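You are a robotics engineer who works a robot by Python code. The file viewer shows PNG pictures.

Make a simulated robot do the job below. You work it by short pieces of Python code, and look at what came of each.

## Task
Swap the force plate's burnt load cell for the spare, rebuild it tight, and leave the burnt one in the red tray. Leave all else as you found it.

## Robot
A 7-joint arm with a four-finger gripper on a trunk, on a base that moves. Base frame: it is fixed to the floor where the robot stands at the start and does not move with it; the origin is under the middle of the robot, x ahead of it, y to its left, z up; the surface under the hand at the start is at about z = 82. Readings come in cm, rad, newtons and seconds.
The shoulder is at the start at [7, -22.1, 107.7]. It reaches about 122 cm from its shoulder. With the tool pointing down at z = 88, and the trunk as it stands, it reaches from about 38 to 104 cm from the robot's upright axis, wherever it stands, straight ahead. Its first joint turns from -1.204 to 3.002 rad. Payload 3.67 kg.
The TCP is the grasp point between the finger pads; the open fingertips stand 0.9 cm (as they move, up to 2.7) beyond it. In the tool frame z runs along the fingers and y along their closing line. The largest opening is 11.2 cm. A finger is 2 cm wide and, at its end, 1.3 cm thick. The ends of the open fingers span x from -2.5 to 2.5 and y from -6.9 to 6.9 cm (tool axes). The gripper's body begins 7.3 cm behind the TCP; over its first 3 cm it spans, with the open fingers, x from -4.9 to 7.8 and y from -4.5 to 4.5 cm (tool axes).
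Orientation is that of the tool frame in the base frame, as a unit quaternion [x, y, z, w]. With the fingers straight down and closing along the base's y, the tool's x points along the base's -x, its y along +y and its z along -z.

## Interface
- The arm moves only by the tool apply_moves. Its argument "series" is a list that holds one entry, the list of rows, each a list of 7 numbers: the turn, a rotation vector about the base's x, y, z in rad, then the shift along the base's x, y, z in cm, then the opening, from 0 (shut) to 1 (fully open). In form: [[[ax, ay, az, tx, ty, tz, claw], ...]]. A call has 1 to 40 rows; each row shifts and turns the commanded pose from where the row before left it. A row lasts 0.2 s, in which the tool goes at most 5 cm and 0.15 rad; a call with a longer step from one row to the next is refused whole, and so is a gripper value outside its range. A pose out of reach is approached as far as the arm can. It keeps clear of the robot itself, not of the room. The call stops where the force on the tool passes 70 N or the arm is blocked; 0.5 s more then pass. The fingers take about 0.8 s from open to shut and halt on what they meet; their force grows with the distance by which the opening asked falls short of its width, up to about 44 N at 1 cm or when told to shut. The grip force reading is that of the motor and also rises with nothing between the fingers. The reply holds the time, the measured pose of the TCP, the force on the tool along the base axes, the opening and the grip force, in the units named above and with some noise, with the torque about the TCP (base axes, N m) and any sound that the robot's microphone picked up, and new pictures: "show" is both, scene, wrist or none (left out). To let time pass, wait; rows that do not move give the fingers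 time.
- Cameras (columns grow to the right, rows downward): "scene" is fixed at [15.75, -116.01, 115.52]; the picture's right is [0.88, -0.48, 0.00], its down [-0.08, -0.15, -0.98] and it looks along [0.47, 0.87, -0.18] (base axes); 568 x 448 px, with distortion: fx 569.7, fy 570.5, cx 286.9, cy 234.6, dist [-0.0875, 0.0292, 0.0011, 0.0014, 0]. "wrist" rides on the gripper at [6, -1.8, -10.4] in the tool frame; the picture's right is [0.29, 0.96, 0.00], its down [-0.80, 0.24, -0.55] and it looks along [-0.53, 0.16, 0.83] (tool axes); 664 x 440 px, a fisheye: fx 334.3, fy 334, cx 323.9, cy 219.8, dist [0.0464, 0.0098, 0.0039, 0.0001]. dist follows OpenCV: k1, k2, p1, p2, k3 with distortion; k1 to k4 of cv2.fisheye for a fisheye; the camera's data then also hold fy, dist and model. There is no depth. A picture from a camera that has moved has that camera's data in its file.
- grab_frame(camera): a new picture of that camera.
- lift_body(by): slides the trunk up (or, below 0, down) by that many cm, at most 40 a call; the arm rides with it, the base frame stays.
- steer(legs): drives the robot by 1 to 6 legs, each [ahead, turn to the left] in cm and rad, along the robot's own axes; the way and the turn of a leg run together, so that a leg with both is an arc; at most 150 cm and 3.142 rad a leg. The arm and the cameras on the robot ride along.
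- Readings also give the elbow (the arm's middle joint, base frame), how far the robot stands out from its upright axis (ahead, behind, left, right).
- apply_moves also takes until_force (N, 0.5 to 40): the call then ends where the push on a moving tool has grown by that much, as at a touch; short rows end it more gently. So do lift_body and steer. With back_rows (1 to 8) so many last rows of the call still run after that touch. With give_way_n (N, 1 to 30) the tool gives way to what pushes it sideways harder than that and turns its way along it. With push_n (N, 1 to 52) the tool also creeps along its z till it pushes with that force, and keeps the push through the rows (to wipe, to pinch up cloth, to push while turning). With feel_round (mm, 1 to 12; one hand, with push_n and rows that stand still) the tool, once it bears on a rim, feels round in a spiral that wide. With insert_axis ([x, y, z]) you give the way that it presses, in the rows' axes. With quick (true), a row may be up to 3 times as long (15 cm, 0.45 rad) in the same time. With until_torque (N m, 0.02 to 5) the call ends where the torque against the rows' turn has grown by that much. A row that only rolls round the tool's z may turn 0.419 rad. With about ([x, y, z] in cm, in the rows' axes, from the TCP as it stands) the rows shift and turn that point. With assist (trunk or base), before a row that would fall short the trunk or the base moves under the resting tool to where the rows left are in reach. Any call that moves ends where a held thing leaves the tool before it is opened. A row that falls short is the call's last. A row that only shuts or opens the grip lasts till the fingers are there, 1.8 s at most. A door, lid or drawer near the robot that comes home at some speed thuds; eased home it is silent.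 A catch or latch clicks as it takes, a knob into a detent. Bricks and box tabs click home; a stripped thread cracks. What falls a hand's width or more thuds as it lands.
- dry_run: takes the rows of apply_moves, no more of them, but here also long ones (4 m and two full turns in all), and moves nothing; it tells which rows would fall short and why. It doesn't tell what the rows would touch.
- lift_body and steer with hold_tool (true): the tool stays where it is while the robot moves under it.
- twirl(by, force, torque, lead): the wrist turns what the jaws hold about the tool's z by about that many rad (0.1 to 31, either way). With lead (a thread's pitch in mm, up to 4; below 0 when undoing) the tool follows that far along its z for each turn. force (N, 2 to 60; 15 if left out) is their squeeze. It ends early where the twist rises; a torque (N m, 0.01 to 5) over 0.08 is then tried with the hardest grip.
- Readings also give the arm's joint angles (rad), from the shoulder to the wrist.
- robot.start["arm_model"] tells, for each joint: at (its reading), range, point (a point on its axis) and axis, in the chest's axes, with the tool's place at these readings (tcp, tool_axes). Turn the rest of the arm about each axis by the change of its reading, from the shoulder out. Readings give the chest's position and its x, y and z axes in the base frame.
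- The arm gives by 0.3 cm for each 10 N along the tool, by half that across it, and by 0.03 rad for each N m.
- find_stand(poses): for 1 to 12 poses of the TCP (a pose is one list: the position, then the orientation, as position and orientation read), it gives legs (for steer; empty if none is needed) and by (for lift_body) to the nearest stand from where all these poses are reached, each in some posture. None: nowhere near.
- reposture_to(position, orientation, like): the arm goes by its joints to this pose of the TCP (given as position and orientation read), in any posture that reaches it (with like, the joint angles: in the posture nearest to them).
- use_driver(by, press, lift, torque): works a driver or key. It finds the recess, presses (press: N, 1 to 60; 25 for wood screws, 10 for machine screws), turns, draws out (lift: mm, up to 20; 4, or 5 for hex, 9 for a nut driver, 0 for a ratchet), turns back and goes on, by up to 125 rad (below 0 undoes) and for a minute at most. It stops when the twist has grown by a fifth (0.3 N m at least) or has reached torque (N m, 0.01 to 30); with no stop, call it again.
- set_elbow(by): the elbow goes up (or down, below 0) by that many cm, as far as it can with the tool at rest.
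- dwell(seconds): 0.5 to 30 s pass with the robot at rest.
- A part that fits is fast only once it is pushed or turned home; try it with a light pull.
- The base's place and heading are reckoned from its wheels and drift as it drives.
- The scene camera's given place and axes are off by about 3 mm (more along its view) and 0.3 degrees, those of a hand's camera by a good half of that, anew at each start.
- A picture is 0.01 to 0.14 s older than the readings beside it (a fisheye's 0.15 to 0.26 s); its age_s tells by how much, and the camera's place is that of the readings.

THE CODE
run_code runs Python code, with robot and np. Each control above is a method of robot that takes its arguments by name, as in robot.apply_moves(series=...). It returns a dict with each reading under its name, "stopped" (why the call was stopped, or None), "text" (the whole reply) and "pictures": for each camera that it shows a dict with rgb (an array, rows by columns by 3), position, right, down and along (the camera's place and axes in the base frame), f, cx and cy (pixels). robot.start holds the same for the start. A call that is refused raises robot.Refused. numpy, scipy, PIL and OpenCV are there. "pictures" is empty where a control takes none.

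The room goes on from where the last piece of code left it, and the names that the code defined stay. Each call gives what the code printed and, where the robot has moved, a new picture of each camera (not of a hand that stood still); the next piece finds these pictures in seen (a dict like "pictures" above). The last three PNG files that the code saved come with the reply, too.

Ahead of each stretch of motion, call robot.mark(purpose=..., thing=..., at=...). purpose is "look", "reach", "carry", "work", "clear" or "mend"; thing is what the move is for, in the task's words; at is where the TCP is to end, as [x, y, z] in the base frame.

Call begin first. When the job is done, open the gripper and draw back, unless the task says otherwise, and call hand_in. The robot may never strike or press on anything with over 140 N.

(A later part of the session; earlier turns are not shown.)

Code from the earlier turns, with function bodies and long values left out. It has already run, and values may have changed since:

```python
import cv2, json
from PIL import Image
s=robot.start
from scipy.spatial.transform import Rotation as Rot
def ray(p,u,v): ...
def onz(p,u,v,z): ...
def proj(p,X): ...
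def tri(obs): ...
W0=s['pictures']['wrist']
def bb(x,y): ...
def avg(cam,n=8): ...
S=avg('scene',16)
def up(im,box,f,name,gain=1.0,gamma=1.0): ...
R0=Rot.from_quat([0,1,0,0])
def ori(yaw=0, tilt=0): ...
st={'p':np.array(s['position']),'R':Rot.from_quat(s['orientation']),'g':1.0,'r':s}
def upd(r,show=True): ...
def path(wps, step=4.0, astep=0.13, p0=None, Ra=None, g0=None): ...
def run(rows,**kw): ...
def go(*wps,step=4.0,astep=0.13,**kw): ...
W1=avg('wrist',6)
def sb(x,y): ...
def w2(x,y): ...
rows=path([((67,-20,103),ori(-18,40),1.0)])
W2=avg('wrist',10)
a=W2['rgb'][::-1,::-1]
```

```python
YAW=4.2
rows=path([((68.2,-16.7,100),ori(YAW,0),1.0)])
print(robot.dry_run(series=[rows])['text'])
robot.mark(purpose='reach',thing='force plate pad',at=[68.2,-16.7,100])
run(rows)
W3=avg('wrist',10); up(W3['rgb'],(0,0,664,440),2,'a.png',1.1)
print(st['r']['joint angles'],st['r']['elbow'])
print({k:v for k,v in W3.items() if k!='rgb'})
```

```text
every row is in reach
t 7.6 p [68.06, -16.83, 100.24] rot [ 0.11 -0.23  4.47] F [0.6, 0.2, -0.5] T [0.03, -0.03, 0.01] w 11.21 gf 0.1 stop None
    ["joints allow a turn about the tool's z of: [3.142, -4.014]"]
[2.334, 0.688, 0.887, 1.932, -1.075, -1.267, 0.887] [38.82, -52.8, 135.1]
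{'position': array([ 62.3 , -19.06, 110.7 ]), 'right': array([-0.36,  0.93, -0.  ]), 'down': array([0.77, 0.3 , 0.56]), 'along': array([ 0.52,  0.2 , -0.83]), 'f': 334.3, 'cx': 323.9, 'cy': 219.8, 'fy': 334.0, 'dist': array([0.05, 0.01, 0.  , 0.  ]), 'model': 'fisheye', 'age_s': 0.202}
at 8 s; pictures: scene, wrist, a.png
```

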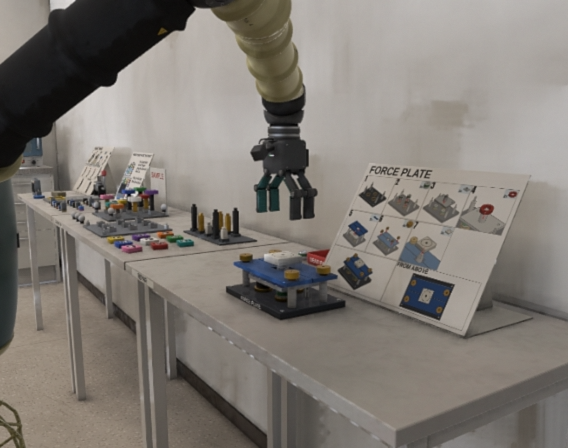

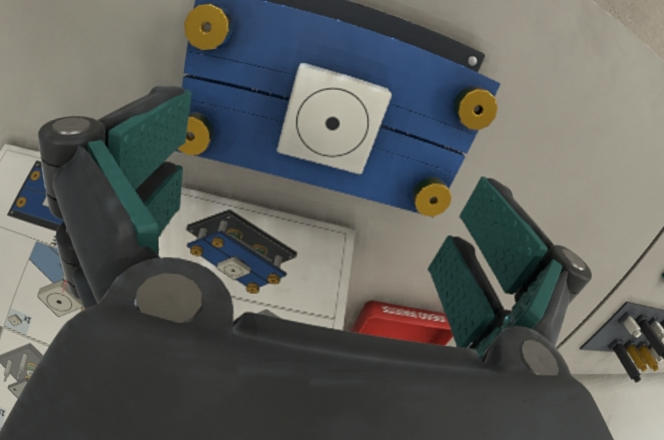

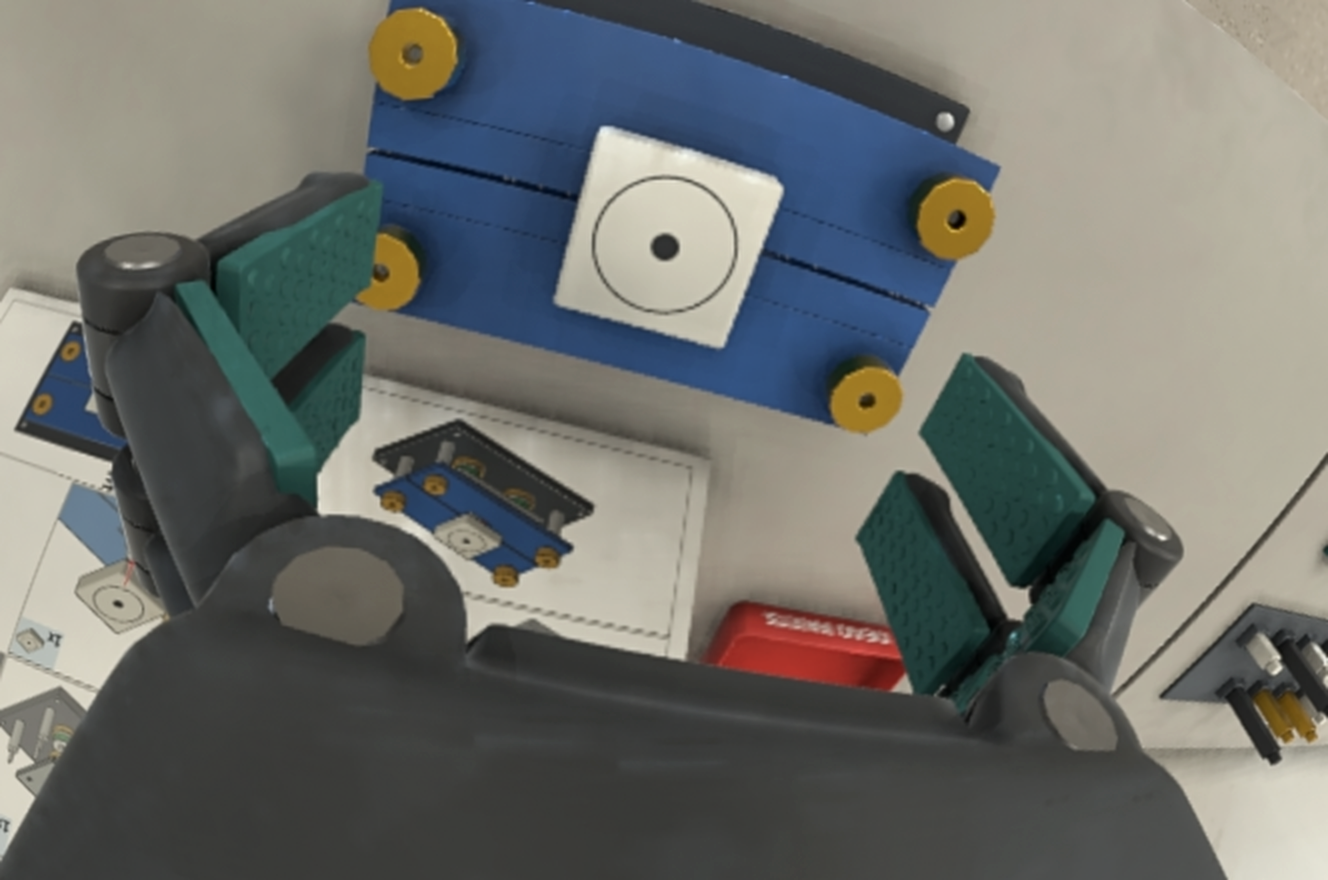

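```python
from PIL import ImageDraw
def crops(items,name,half=22,f=8,cols=4,gain=1.1,gamma=1.0):
    n=len(items); sz=2*half*f; rows=(n+cols-1)//cols
    out=Image.new('RGB',(sz*min(cols,n),sz*rows))
    for i,(p,u,v) in enumerate(items):
        M=np.array([[f,0,sz/2-f*u],[0,f,sz/2-f*v]],float)
        a=cv2.warpAffine(p['rgb'],M,(sz,sz),flags=cv2.INTER_CUBIC).astype(float)
        a=np.clip(255*(a*gain/255)**gamma,0,255).astype(np.uint8)
        I=Image.fromarray(a); d=ImageDraw.Draw(I); c=sz/2
        d.line([c-6,c,c+6,c],fill=(255,0,0)); d.line([c,c-6,c,c+6],fill=(255,0,0))
        d.text((3,3),f'{i}: {u:.1f},{v:.1f}',fill=(255,0,255))
        out.paste(I,((i%cols)*sz,(i//cols)*sz))
    out.save(name)
def blob(p,u,v,r=7,dark=True,ch=0):
    for _ in range(3):
        x0,y0=int(round(u))-r,int(round(v))-r
        a=p['rgb'][max(y0,0):y0+2*r+1,max(x0,0):x0+2*r+1,ch].astype(float); x0=max(x0,0); y0=max(y0,0)
        yy,xx=np.mgrid[y0:y0+a.shape[0],x0:x0+a.shape[1]]; d=np.hypot(xx-u,yy-v)
        if not dark: a=-a
        bg=np.median(a[(d>r-1.5)&(d<=r)]); lo=a[d<r-1.5].min()
        w=np.clip((bg-a)/(bg-lo)*2.0-0.3,0,1)*(d<=r-1)
        u,v=(w*xx).sum()/w.sum(),(w*yy).sum()/w.sum()
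    return float(u),float(v)
obs={'pad':[(W1,*blob(W1,118,48.5,9)),(W2,*blob(W2,429,28,11)),(W3,*blob(W3,332,123,11))],
 'FL':[(W1,*blob(W1,229,8.5,8)),(W3,*blob(W3,477.5,109,8))],
 'BL':[(W1,*blob(W1,228,92,7)),(W2,*blob(W2,553.5,78.5,8)),(W3,*blob(W3,433,200,7))],
 'BR':[(W1,*blob(W1,56,72,6)),(W2,*blob(W2,294,55.5,8)),(W3,*blob(W3,190.5,136,7))],
 'FR':[(W3,*blob(W3,206.5,26.5,9))]}
for k,o in obs.items():
    if len(o)>1: print(k,tri(o))
crops(sum(obs.values(),[]),'a.png')
```

```text
pad (array([ 67.8 , -16.45,  91.33]), [array([-0.4,  0.5]), array([ 0.7, -1.1]), array([-0.3,  0.4])])
FL (array([63.39, -7.9 , 90.3 ]), [array([-0. , -0.3]), array([-0. ,  0.4])])
BL (array([70.65, -7.4 , 90.25]), [array([-0.5,  0.6]), array([ 2.1, -0.8]), array([-1.4,  0.2])])
BR (array([ 72.14, -25.03,  90.13]), [array([-0.2,  0.5]), array([-0.3, -0.7]), array([0.5, 0.3])])
at 8 s; pictures: a.png
```

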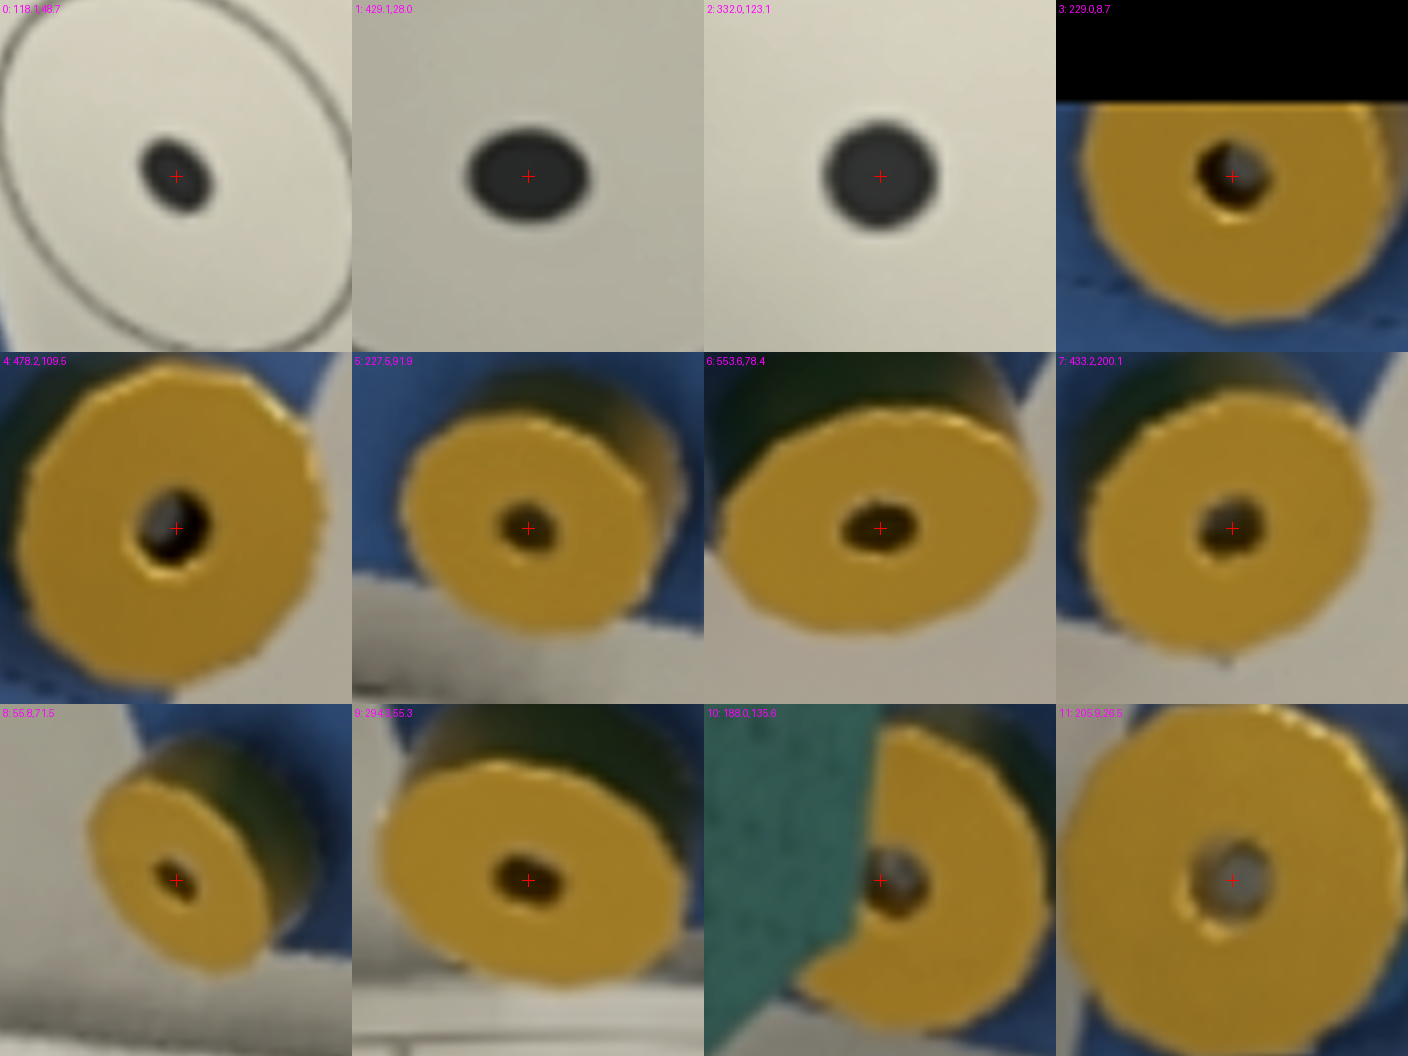

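```python
def ortho(p,c,z,half=(7,12),ppc=55,name=None,gain=1.1,gamma=1.0,yaw=0,grid=1,marks=()):
    # picture: up = +x, left = +y (plate axes turned by yaw)
    h,w=int(2*half[0]*ppc),int(2*half[1]*ppc)
    vv,uu=np.mgrid[0:h,0:w]; a=(h/2-vv)/ppc; b=(w/2-uu)/ppc
    cs,sn=np.cos(np.radians(yaw)),np.sin(np.radians(yaw))
    X=np.stack([c[0]+cs*a-sn*b,c[1]+sn*a+cs*b,np.full_like(a,z)],-1).reshape(-1,3)
    q=proj(p,X).reshape(h,w,2).astype(np.float32)
    im=cv2.remap(p['rgb'],q[...,0],q[...,1],cv2.INTER_CUBIC).astype(float)
    im=np.clip(255*(im*gain/255)**gamma,0,255).astype(np.uint8)
    if name is None: return im
    I=Image.fromarray(im); d=ImageDraw.Draw(I)
    if grid:
        for i in np.arange(-int(half[0]),int(half[0])+.01,grid):
            y=h/2-i*ppc; d.text((2,y-5),f'{i:g}',fill=(255,0,255))
            for j in np.arange(-int(half[1]),int(half[1])+.01,grid):
                x=w/2-j*ppc; d.line([x-2,y,x+2,y],fill=(255,0,0)); d.line([x,y-2,x,y+2],fill=(255,0,0))
        for j in np.arange(-int(half[1]),int(half[1])+.01,grid): d.text((w/2-j*ppc-4,2),f'{j:g}',fill=(255,0,255))
    for (ma,mb,mr) in marks:
        x,y=w/2-mb*ppc,h/2-ma*ppc; d.ellipse([x-mr*ppc,y-mr*ppc,x+mr*ppc,y+mr*ppc],outline=(0,255,255))
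    I.save(name); return im
obs['FL'][1]=(W3,477.4,109.5); obs['BR'][2]=(W3,189.9,135.9); obs['BL'][2]=(W3,432.9,199.9)
for k,o in obs.items():
    if len(o)>1: print(k,tri(o))
print(onz(W3,206,26.8,90.25))
C=np.array([67.8,-16.45])
ortho(W3,C,90.25,name='a.png',yaw=4.2);ortho(W3,C,91.33,half=(4,4),ppc=110,name='b.png',yaw=4.2);
```

```text
pad (array([ 67.8 , -16.45,  91.33]), [array([-0.4,  0.5]), array([ 0.7, -1.1]), array([-0.3,  0.4])])
FL (array([63.42, -7.92, 90.23]), [array([-0. , -0.3]), array([-0. ,  0.4])])
BL (array([70.65, -7.4 , 90.23]), [array([-0.6,  0.5]), array([ 1.9, -0.9]), array([-1.2,  0.3])])
BR (array([ 72.07, -24.93,  90.21]), [array([-0.2,  0.5]), array([ 0.5, -0.6]), array([-0.3, -0.1])])
[ 64.89 -25.51  90.25]
at 8 s; pictures: a.png, b.png
```

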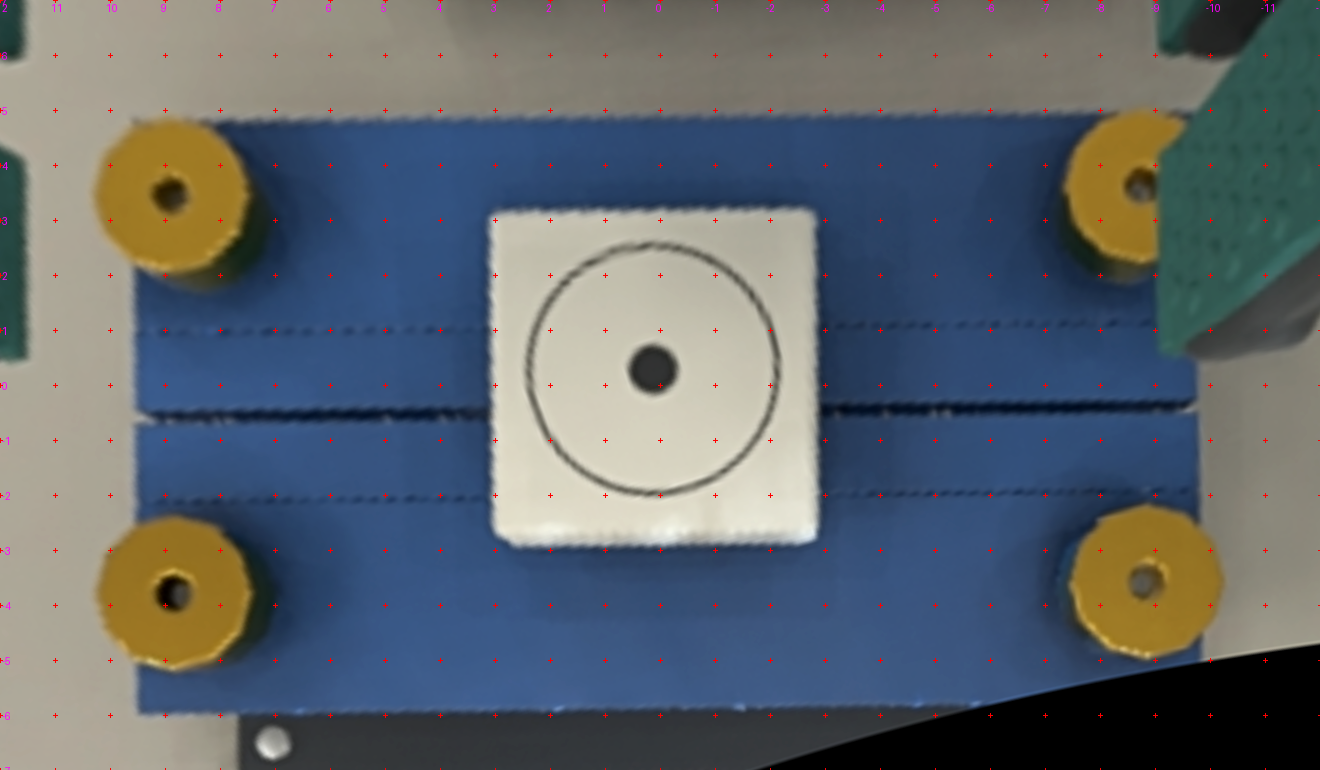

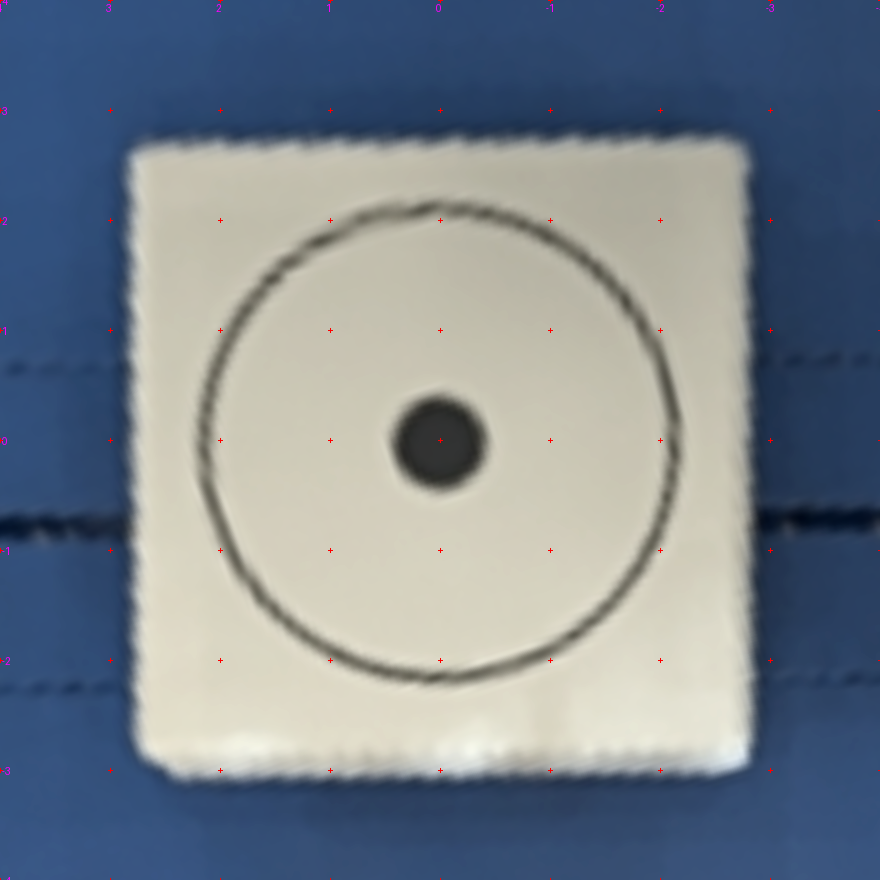

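```python
YAW=4.75
C=np.array([67.77,-16.45])
cs,sn=np.cos(np.radians(YAW)),np.sin(np.radians(YAW))
EX=np.array([cs,sn,0]); EY=np.array([-sn,cs,0]); EZ=np.array([0,0,1.])
def P(a,b,z): return np.array([C[0],C[1],z])+a*EX+b*EY
def toP(X):
    d=np.array(X)-np.array([C[0],C[1],0]); return np.array([d@EX,d@EY,d[2]])
# keep the commanded pose
cmd={'p':np.array([68.17,-16.8,100.29]),'R':Rot.from_rotvec(np.radians([0.11,-0.23,4.47]))*R0}
def path(wps,step=4.0,astep=0.13):
    p=cmd['p'].copy(); R=cmd['R']; g=st['g']; rows=[]
    for w in wps:
        q=p if w[0] is None else np.array(w[0],float); Q=R if len(w)<2 or w[1] is None else w[1]; h=g if len(w)<3 or w[2] is None else w[2]
        stp=step if len(w)<4 else w[3]
        rv=(Q*R.inv()).as_rotvec(); n=max(1,int(np.ceil(max(np.linalg.norm(q-p)/stp,np.linalg.norm(rv)/astep)-1e-6)))
        for i in range(n): rows.append([*(rv/n),*((q-p)/n),float(np.clip(g+(h-g)*(i+1)/n,0,1))])
        p,R,g=q,Q,h
    return [[float(x) for x in r] for r in rows]
def sync():
    cmd['p']=st['p'].copy(); cmd['R']=st['R']
def run(rows,**kw):
    r=robot.apply_moves(series=[rows],**kw); st['g']=rows[-1][6]; upd(r)
    for w in rows:
        cmd['p']=cmd['p']+np.array(w[3:6]); cmd['R']=Rot.from_rotvec(w[:3])*cmd['R']
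    if r['stopped'] or kw.get('push_n') or kw.get('give_way_n'): sync()
    else: print('    off cmd',st['p']-cmd['p'],(st['R']*cmd['R'].inv()).as_rotvec(degrees=True))
    return r
def G(w): return w/11.2
def toolcam(p,R,pos):
    q=dict(p); q['position']=R.inv().apply(p['position']-pos)
    for k in ['right','down','along']: q[k]=R.inv().apply(p[k])
    return q
print({k:np.round(v,3) for k,v in toolcam(W3,st['R'],st['p']).items() if k in ('position','right','down','along')})
robot.mark(purpose='reach',thing='force plate pad',at=list(P(0,0,92.7)))
go((P(0,0,95.5),ori(YAW),G(7.0)),step=2.5)
W4=avg('wrist',10); up(W4['rgb'],(0,0,664,440),2,'a.png',1.1)
S4=avg('scene',8); up(S4['rgb'],(230,190,340,300),9,'b.png',1.2,0.8)
print({k:np.round(v,3) for k,v in toolcam(W4,st['R'],st['p']).items() if k in ('position','right','down','along')})
```

```text
{'position': array([  5.87,  -1.75, -10.49]), 'right': array([0.29, 0.96, 0.  ]), 'down': array([-0.8 ,  0.24, -0.55]), 'along': array([-0.53,  0.16,  0.83])}
t 8.4 p [67.76, -16.33, 95.47] rot [-0.46  0.11  4.47] F [0.6, 0.9, 0.3] T [-0.04, 0.0, 0.0] w 7.03 gf 0.1 stop None
    ["joints allow a turn about the tool's z of: [3.142, -4.014]"]
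    off cmd [-0.01  0.12 -0.03] [-0.46  0.1  -0.28]
{'position': array([  6.07,  -1.75, -10.4 ]), 'right': array([0.29, 0.96, 0.  ]), 'down': array([-0.8 ,  0.24, -0.55]), 'along': array([-0.53,  0.16,  0.83])}
at 8 s; pictures: scene, wrist, a.png, b.png
```

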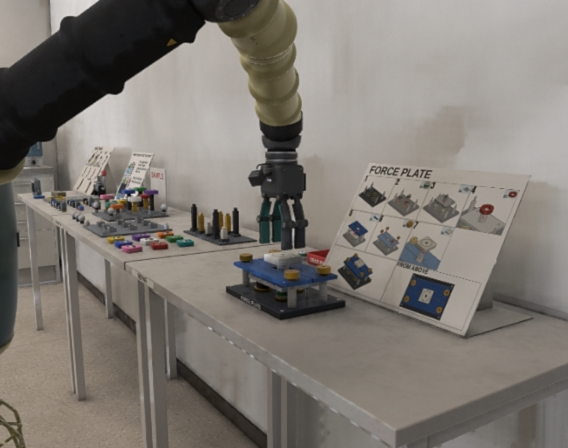

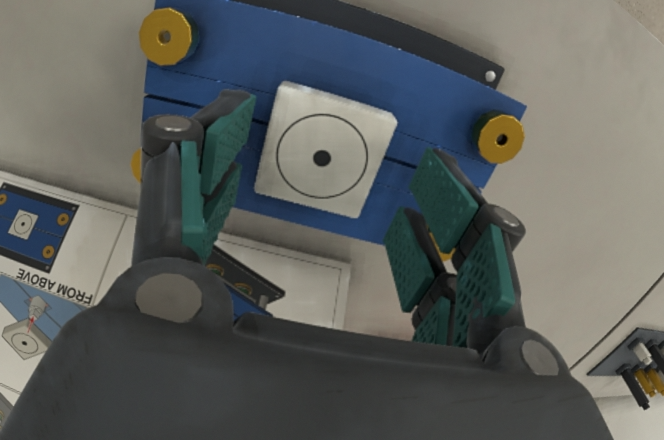

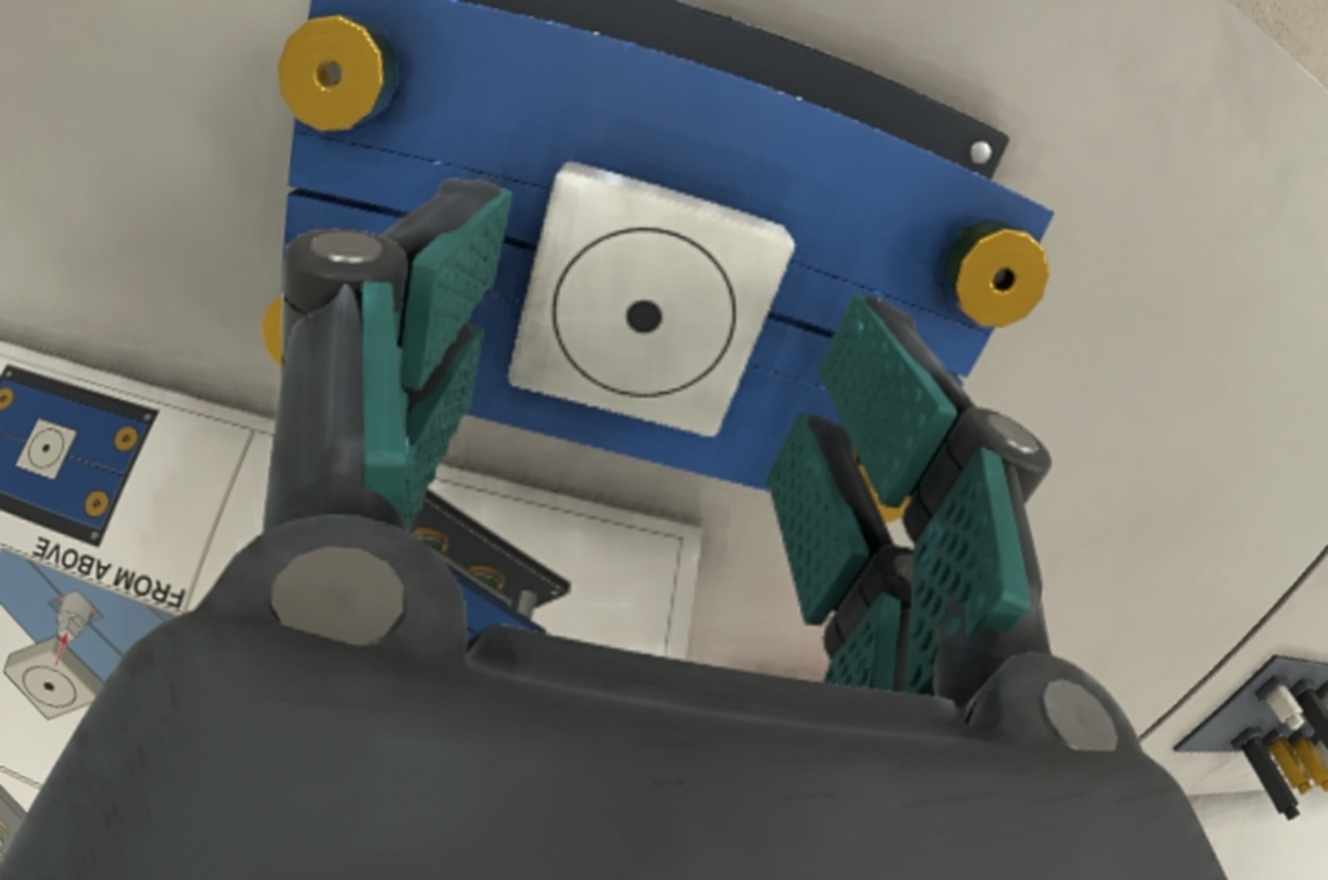

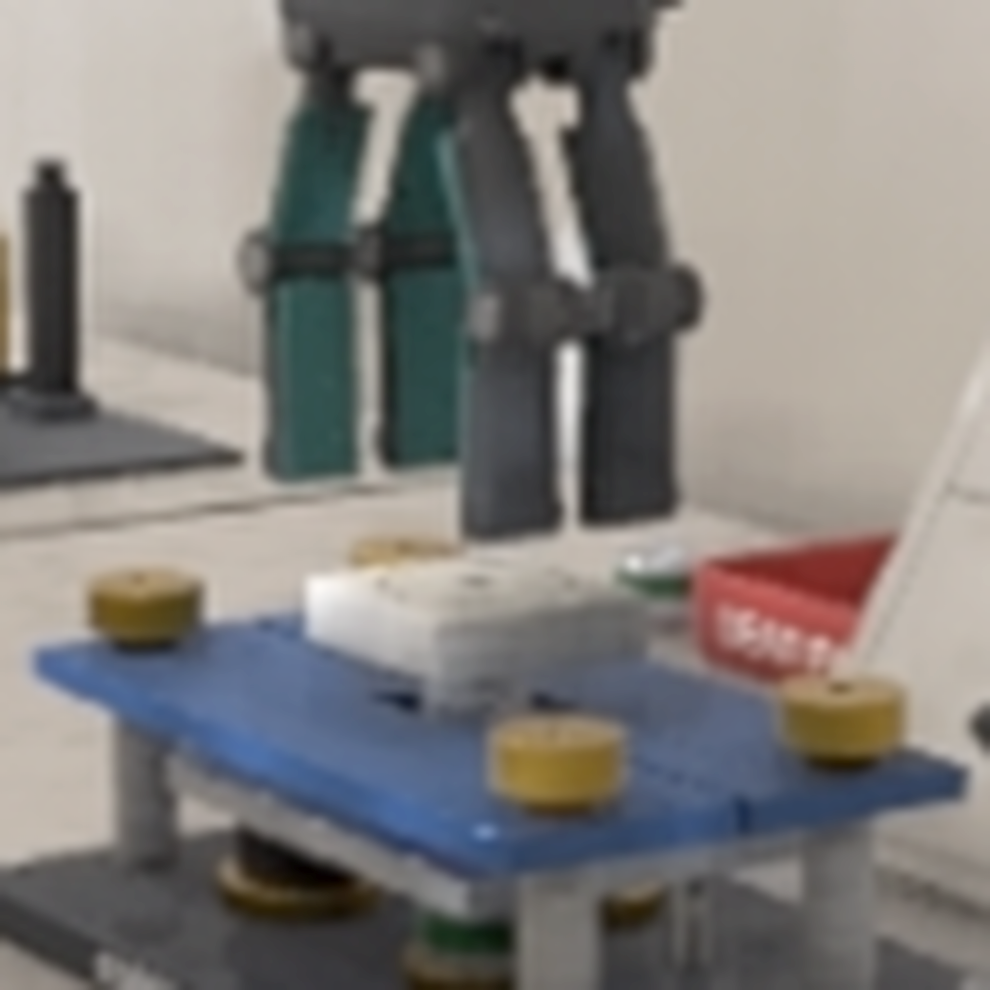

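```python
ps=[robot.grab_frame(camera='wrist')['pictures']['wrist'] for _ in range(5)]
np.set_printoptions(precision=3,suppress=True,linewidth=160)
for p in ps: print(p['position'],p['along'],p['right'])
p=st['r']['pictures']; print(p.keys(), seen['wrist']['position'])
TC=toolcam(W0,Rot.from_quat(s['orientation']),np.array(s['position']))
print({k:TC[k] for k in ('position','right','down','along')})
def ony(p,u,v,y):
    d=ray(p,u,v); o=np.array(p['position']); return o+d*(y-o[1])/d[1]
for w,pts in [(11.2,[(965,354),(919,433),(897,473),(857,538)]),(7.0,[(858,297),(820,373),(801,416),(768,478)])]:
    for q in pts: print(w,ony(TC,*w2(*q),w/2))
for w,pts in [(11.2,[(382,183),(372,283),(364,333),(359,417)]),(7.0,[(512,191),(495,282),(483,329),(467,410)])]:
    for q in pts: print(w,ony(TC,*w2(*q),-w/2))
obs['pad'].append((W4,*blob(W4,321.5,158,13)))
print(tri(obs['pad']))
```

```text
[ 61.86 -18.46 105.9 ] [ 0.515  0.193 -0.835] [-0.362  0.932 -0.008]
[ 61.86 -18.46 105.9 ] [ 0.515  0.193 -0.835] [-0.362  0.932 -0.008]
[ 61.86 -18.46 105.9 ] [ 0.515  0.193 -0.835] [-0.362  0.932 -0.008]
[ 61.86 -18.46 105.9 ] [ 0.515  0.193 -0.835] [-0.362  0.932 -0.008]
[ 61.86 -18.46 105.9 ] [ 0.515  0.193 -0.835] [-0.362  0.932 -0.008]
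dict_keys([]) [ 61.86 -18.46 105.9 ]
{'position': array([  5.95,  -1.68, -10.49]), 'right': array([ 0.287,  0.958, -0.002]), 'down': array([-0.798,  0.238, -0.554]), 'along': array([-0.53 ,  0.161,  0.833])}
11.2 [2.714 5.6   0.254]
11.2 [0.808 5.6   0.301]
11.2 [-0.198  5.6    0.251]
11.2 [-2.074  5.6    0.256]
7.0 [2.777 3.5   1.266]
7.0 [0.971 3.5   1.379]
7.0 [-0.06   3.5    1.304]
7.0 [-1.854  3.5    1.431]
11.2 [ 2.455 -5.6    1.2  ]
11.2 [ 0.396 -5.6    1.343]
11.2 [-0.623 -5.6    1.145]
11.2 [-2.721 -5.6    1.215]
7.0 [ 2.298 -3.5    3.302]
7.0 [ 0.027 -3.5    3.73 ]
7.0 [-0.975 -3.5    3.266]
7.0 [-3.078 -3.5    3.035]
(array([ 67.751, -16.451,  91.343]), [array([-0.5,  0. ]), array([ 1. , -1.6]), array([ 0.1, -0.3]), array([-0.8,  2.2])])
at 8 s; pictures: none, as the robot has not moved
```

```python
from scipy.optimize import least_squares
def camR(p):
    M=np.array([p['right'],p['down'],p['along']]).T; U,_,V=np.linalg.svd(M); return Rot.from_matrix(U@V)
pairs=[(np.array(s['position']),Rot.from_quat(s['orientation']),W0),
 (np.array([63.08,0.23,105.07]),Rot.from_rotvec(np.radians([0.23,-21.79,0]))*R0,W1),
 (np.array([66.95,-20.13,102.64]),Rot.from_rotvec(np.radians([-6.11,-39.69,-17.26]))*R0,W2),
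 (np.array([68.06,-16.83,100.24]),Rot.from_rotvec(np.radians([0.11,-0.23,4.47]))*R0,W3),
 (st['p'],st['R'],W4)]
for a,b,c in pairs: print(b.inv().apply(c['position']-a),(b.inv()*camR(c)).as_rotvec(degrees=True))
MP=np.mean([b.inv().apply(c['position']-a) for a,b,c in pairs],0); MR=Rot.concatenate([b.inv()*camR(c) for a,b,c in pairs]).mean()
print(MP,MR.as_matrix().T)
crops([(W3,*w2(*q)) for q in [(965,354),(919,433),(897,473),(857,538),(382,183),(372,283),(364,333),(359,417)]]+[(W4,*w2(*q)) for q in [(858,297),(820,373),(801,416),(768,478),(512,191),(495,282),(483,329),(467,410)]],'a.png',half=12,f=12,gain=1.3)
crops([(W3,*w2(*q)) for q in [(338,595),(1080,715),(142,252),(1148,520)]]+[(W4,*w2(*q)) for q in [(345,247),(1012,434)]],'b.png',half=40,f=5,cols=3,gain=1.5)
```

```text
[  5.95  -1.68 -10.49] [-28.956 -21.383  71.097]
[  5.978  -1.704 -10.399] [-28.888 -21.445  70.947]
[  5.967  -1.782 -10.496] [-28.901 -21.534  71.086]
[  5.873  -1.756 -10.487] [-28.782 -21.546  71.   ]
[  6.072  -1.746 -10.402] [-28.817 -21.483  70.973]
[  5.968  -1.734 -10.455] [[ 0.288  0.958  0.   ]
 [-0.797  0.24  -0.554]
 [-0.531  0.159  0.833]]
at 8 s; pictures: a.png, b.png
```

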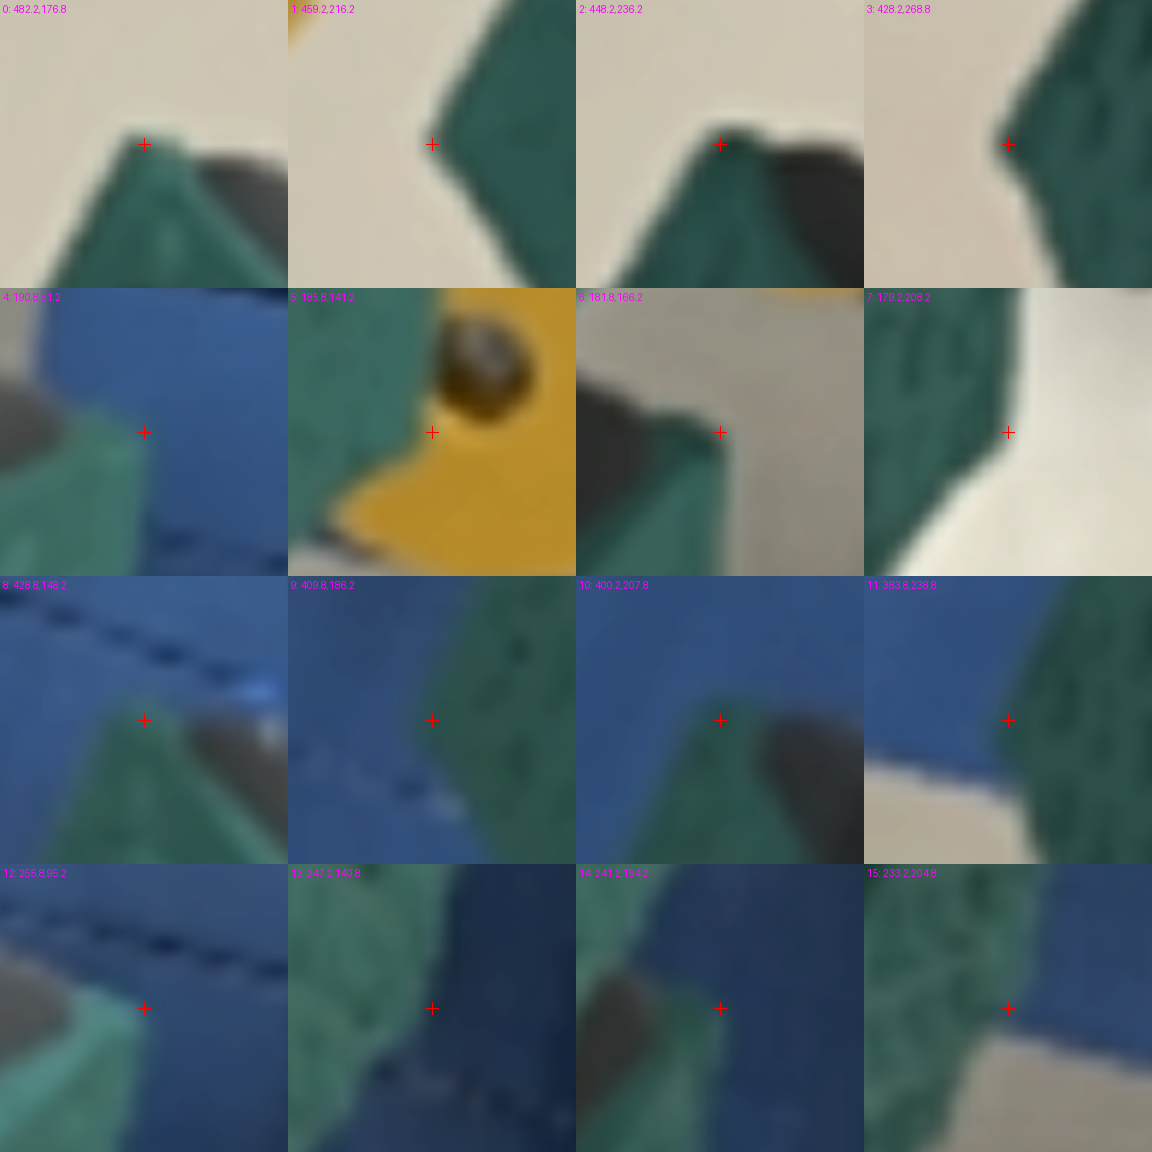

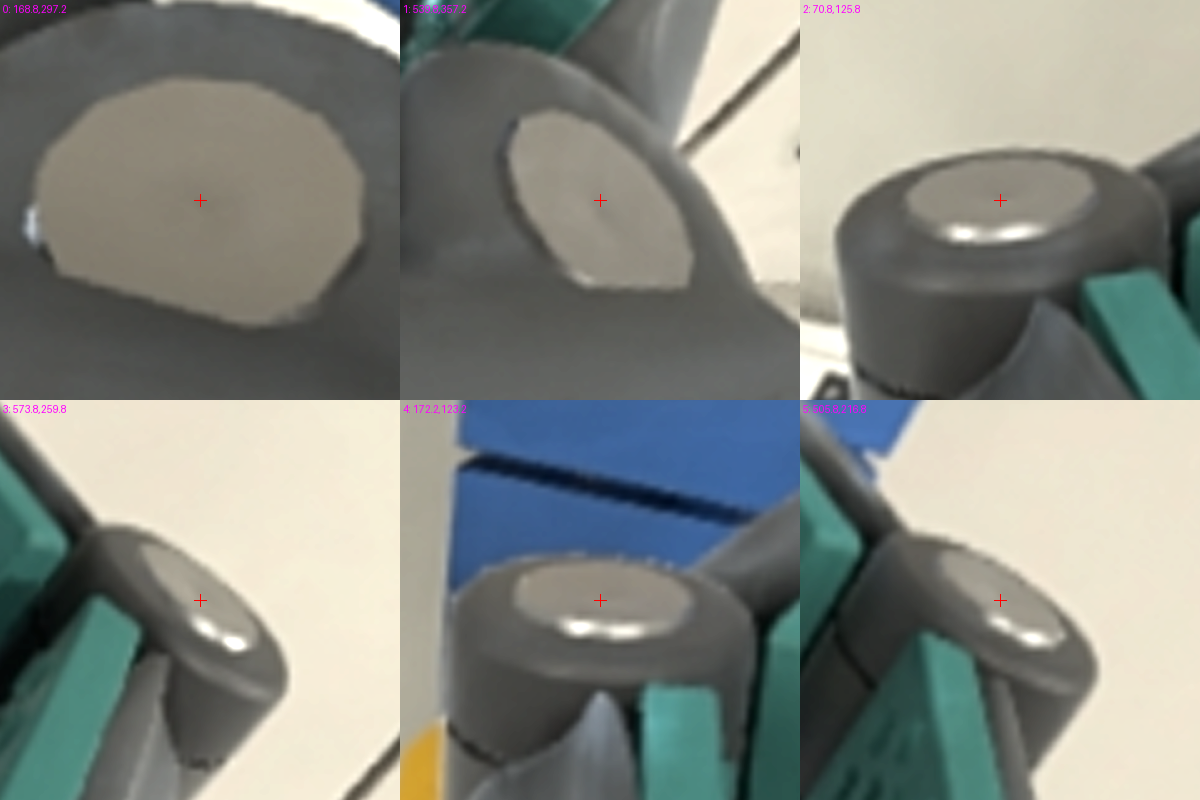

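```python
MP=np.array([5.98,-1.76,-10.44])
def toolpose(p):
    R=camR(p)*MR.inv(); return np.array(p['position'])-R.apply(MP),R
def mkcam(p,x,tool=False):
    pos,R=(np.zeros(3),Rot.identity()) if tool else toolpose(p)
    M=(R*Rot.from_rotvec(x[3:6])*MR).as_matrix(); q=dict(p)
    q['position']=pos+R.apply(MP+x[:3]); q['right'],q['down'],q['along']=M.T; return q
fing={11.2:([(480.6,176.0),(458.5,216.2),(447.0,235.4),(427.2,268.8)],[(191.2,91.6),(185.3,142.4),(182.2,167.0),(179.2,209.0)],(573.8,259.6),(70.8,125.6)),
 7.0:([(426.5,146.8),(408.0,187.0),(398.6,206.5),(382.2,240.0)],[(255.5,95.5),(246.3,141.5),(241.6,164.8),(234.3,204.8)],(505.8,216.0),(172.7,123.0))}
obs['FL'].append((W4,*blob(W4,501,139,8))); obs['FL'][-1]=(W4,obs['FL'][-1][1]-0.7,obs['FL'][-1][2])
obs['FR']=[(W3,206,26.8),(W4,164.3,36.6)]
obs['scr']=[(W3,472,60.2),(W4,490,75.8)]
obs['spare']=[(W1,380.7,221.3),(W2,612.0,176.5)]
names=['pad','FL','BL','BR','FR','scr']
def res(x,verbose=False):
    out=[x[:3]/0.17*0.7,x[3:6]/np.radians(0.2)*0.7]
    T=mkcam(W3,x,True); h,e,xk,dy,dz=x[6:11]
    for j,(w,(Rr,Ll,kr,kl)) in enumerate(fing.items()):
        z=x[11+j]; xs=[1.5+h,1.5-h,-1.5+h,-1.5-h]
        out.append((proj(T,[[a,w/2+e,z] for a in xs])-Rr).ravel()); out.append((proj(T,[[a,-w/2-e,z] for a in xs])-Ll).ravel())
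        out.append((proj(T,[[xk,w/2+dy,z-dz],[xk,-w/2-dy,z-dz]])-[kr,kl]).ravel())
    out.append([(x[11]-0.85)/0.1,e/0.05])
    for j,n in enumerate(names):
        for p,u,v in obs[n]: out.append(proj(mkcam(p,x),x[13+3*j:16+3*j])[0]-[u,v])
    if verbose:
        for o in out: print(np.round(o,1),end=' ')
    return np.concatenate(out)
x0=np.concatenate([np.zeros(6),[0.97,0,3,0.7,4,0.9,2.1]]+[tri(obs[n])[0] for n in names])
f=least_squares(res,x0,loss='soft_l1'); res(f.x,True); print(); print(f.x[:3],np.degrees(f.x[3:6]),f.x[6:13])
for j,n in enumerate(names): print(n,f.x[13+3*j:16+3*j])
print(toolpose(W4)[0],(toolpose(W4)[1]*R0.inv()).as_rotvec(degrees=True))
```

```text
[-0.6 -0.4 -0.6] [ 0.1  0.8 -0.1] [ 0.2  0.4 -0.1  0.1  0.3 -0.1  0.  -0.5] [ 0.1  0.  -0.4  0.3  0.3 -0.2  0.2 -0.4] [-0.3 -0.5 -0.7 -0.4] [-0.2  0.1 -0.3  0.1 -0.  -0.2 -0.1  0.1] [ 0.6  0.6 -0.3  1.   0.  -0.2  0.1 -1.4] [-0.   0.7  0.5  0.2] [-1.6  1. ] [-0.2  0.2] [ 0.4 -0.6] [ 0.2 -0.9] [-0.5  1.1] [ 0.1 -0.1] [-0.4 -0.4] [0.3 0.4] [-0.3  0.7] [ 1.2 -0.4] [-0.7 -0.1] [0.2 0.6] [0.5 0.1] [-0.5 -0.7] [-0.1 -1.2] [0.1 0.8] [-0.4  0.7] [ 0.3 -0.5] 
[-0.149 -0.107 -0.143] [ 0.032  0.227 -0.031] [0.987 0.051 2.615 1.352 4.898 0.687 2.092]
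pad [ 67.796 -16.562  91.45 ]
FL [63.468 -8.052 90.309]
BL [70.674 -7.5   90.343]
BR [ 72.14  -25.079  90.27 ]
FR [ 65.003 -25.917  89.538]
scr [60.369 -6.825 83.187]
[ 67.663 -16.329  95.429] [-0.512  0.131  4.511]
at 8 s; pictures: none, as the robot has not moved
```

```python
XC=f.x[:6].copy()
def cam(p): return mkcam(p,XC)
def look(n=6):
    p=avg('wrist',n); q=cam(p); q['raw']=p; q['tp'],q['tR']=toolpose(p); return q
def tp(show=True):
    a,R=toolpose(robot.grab_frame(camera='wrist')['pictures']['wrist'])
    if show: print('   tool (plate axes)',toP(a),'rot',(R*ori(YAW).inv()).as_rotvec(degrees=True),'| off cmd',a-cmd['p'],(R*cmd['R'].inv()).as_rotvec(degrees=True))
    return a,R
def ext(w): return 2.7-5.6+np.sqrt(5.6**2-(w/2-1.45)**2)
def hold(n=1,g=None):
    return [[0,0,0,0,0,0,float(st['g'] if g is None else g)]]*n
for n in ['FL','BL','BR','FR']:
    print(n,[onz(cam(p),u,v,90.3)[:2] for p,u,v in obs[n]])
C=np.array([67.81,-16.56])
robot.mark(purpose='reach',thing='force plate pad',at=list(P(0,0,92.8)))
go((P(0,0,92.8),ori(YAW),G(6.6)),step=1.5,until_force=8)
tp();
```

```text
FL [array([63.482, -8.057]), array([63.477, -8.005]), array([63.458, -8.075])]
BL [array([70.629, -7.492]), array([70.772, -7.532]), array([70.678, -7.42 ])]
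BR [array([ 72.053, -25.056]), array([ 72.107, -25.1  ]), array([ 72.163, -25.027])]
FR [array([ 64.98 , -25.646]), array([ 64.831, -25.593])]
t 10.1 p [67.82, -16.49, 92.66] rot [-0.344  0.229  4.471] F [-0.3, -0.2, -0.3] T [0.0, 0.01, -0.03] w 6.57 gf 0.1 stop None
    ["joints allow a turn about the tool's z of: [3.316, -4.014]"]
    off cmd [ 0.01  0.07 -0.14] [-0.353  0.215 -0.279]
   tool (plate axes) [ 0.075  0.032 92.715] rot [-0.373  0.203 -0.129] | off cmd [ 0.072  0.038 -0.085] [-0.373  0.203 -0.129]
at 10 s; pictures: scene, wrist
```

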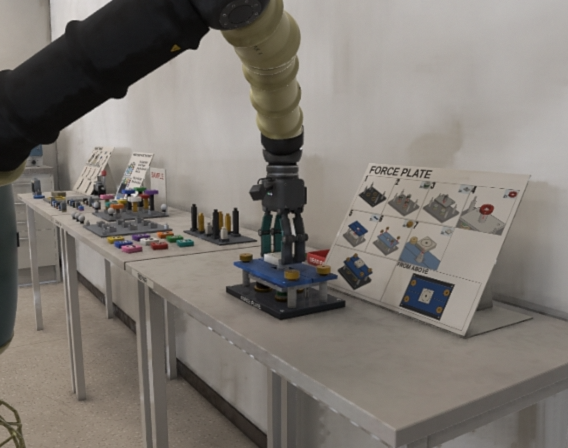

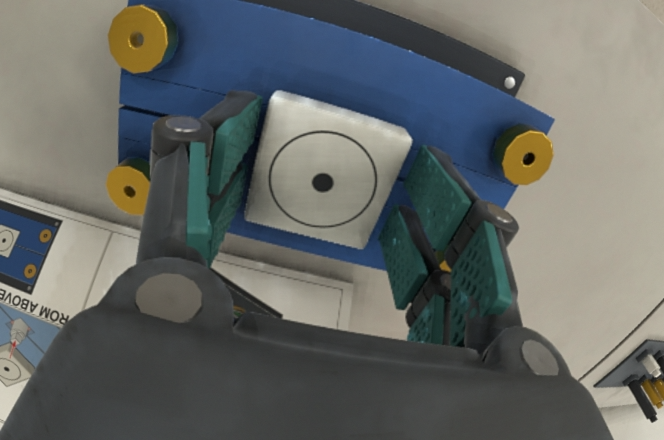

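```python
W5=look()
obs['pad'].append((W5['raw'],*blob(W5,322.5,182,15)))
print(tri([(cam(p),u,v) for p,u,v in obs['pad']]))
run(hold(1,G(4.8))+hold(2,G(4.8)))
tp()
W6=look(); up(W6['rgb'],(160,60,500,320),4,'a.png',1.1)
print(toP(onz(W6,*blob(W6,322.5,182,15),91.42)))
S6=avg('scene',8); up(S6['rgb'],(230,220,340,300),9,'b.png',1.2,0.8)
```

```text
(array([ 67.839, -16.593,  91.394]), [array([-0.1,  0.3]), array([-0.3, -0.7]), array([-0.5, -0.7]), array([-1.5,  1.2]), array([2.9, 0.1])])
t 11.3 p [67.86, -16.53, 92.79] rot [-0.459  0.229  4.471] F [-1.8, -2.1, 0.6] T [-0.05, 0.05, -0.02] w 5.63 gf 26.2 stop None
    ['mean force: [-0.67, -1.58, 0.7]', "joints allow a turn about the tool's z of: [3.316, -4.014]"]
    off cmd [ 0.05  0.03 -0.01] [-0.468  0.21  -0.279]
   tool (plate axes) [-0.003 -0.067 92.792] rot [-0.535  0.173 -0.282] | off cmd [ 0.003 -0.067 -0.008] [-0.535  0.173 -0.282]
[ 0.077 -0.086 91.42 ]
at 11 s; pictures: scene, wrist, a.png, b.png
```

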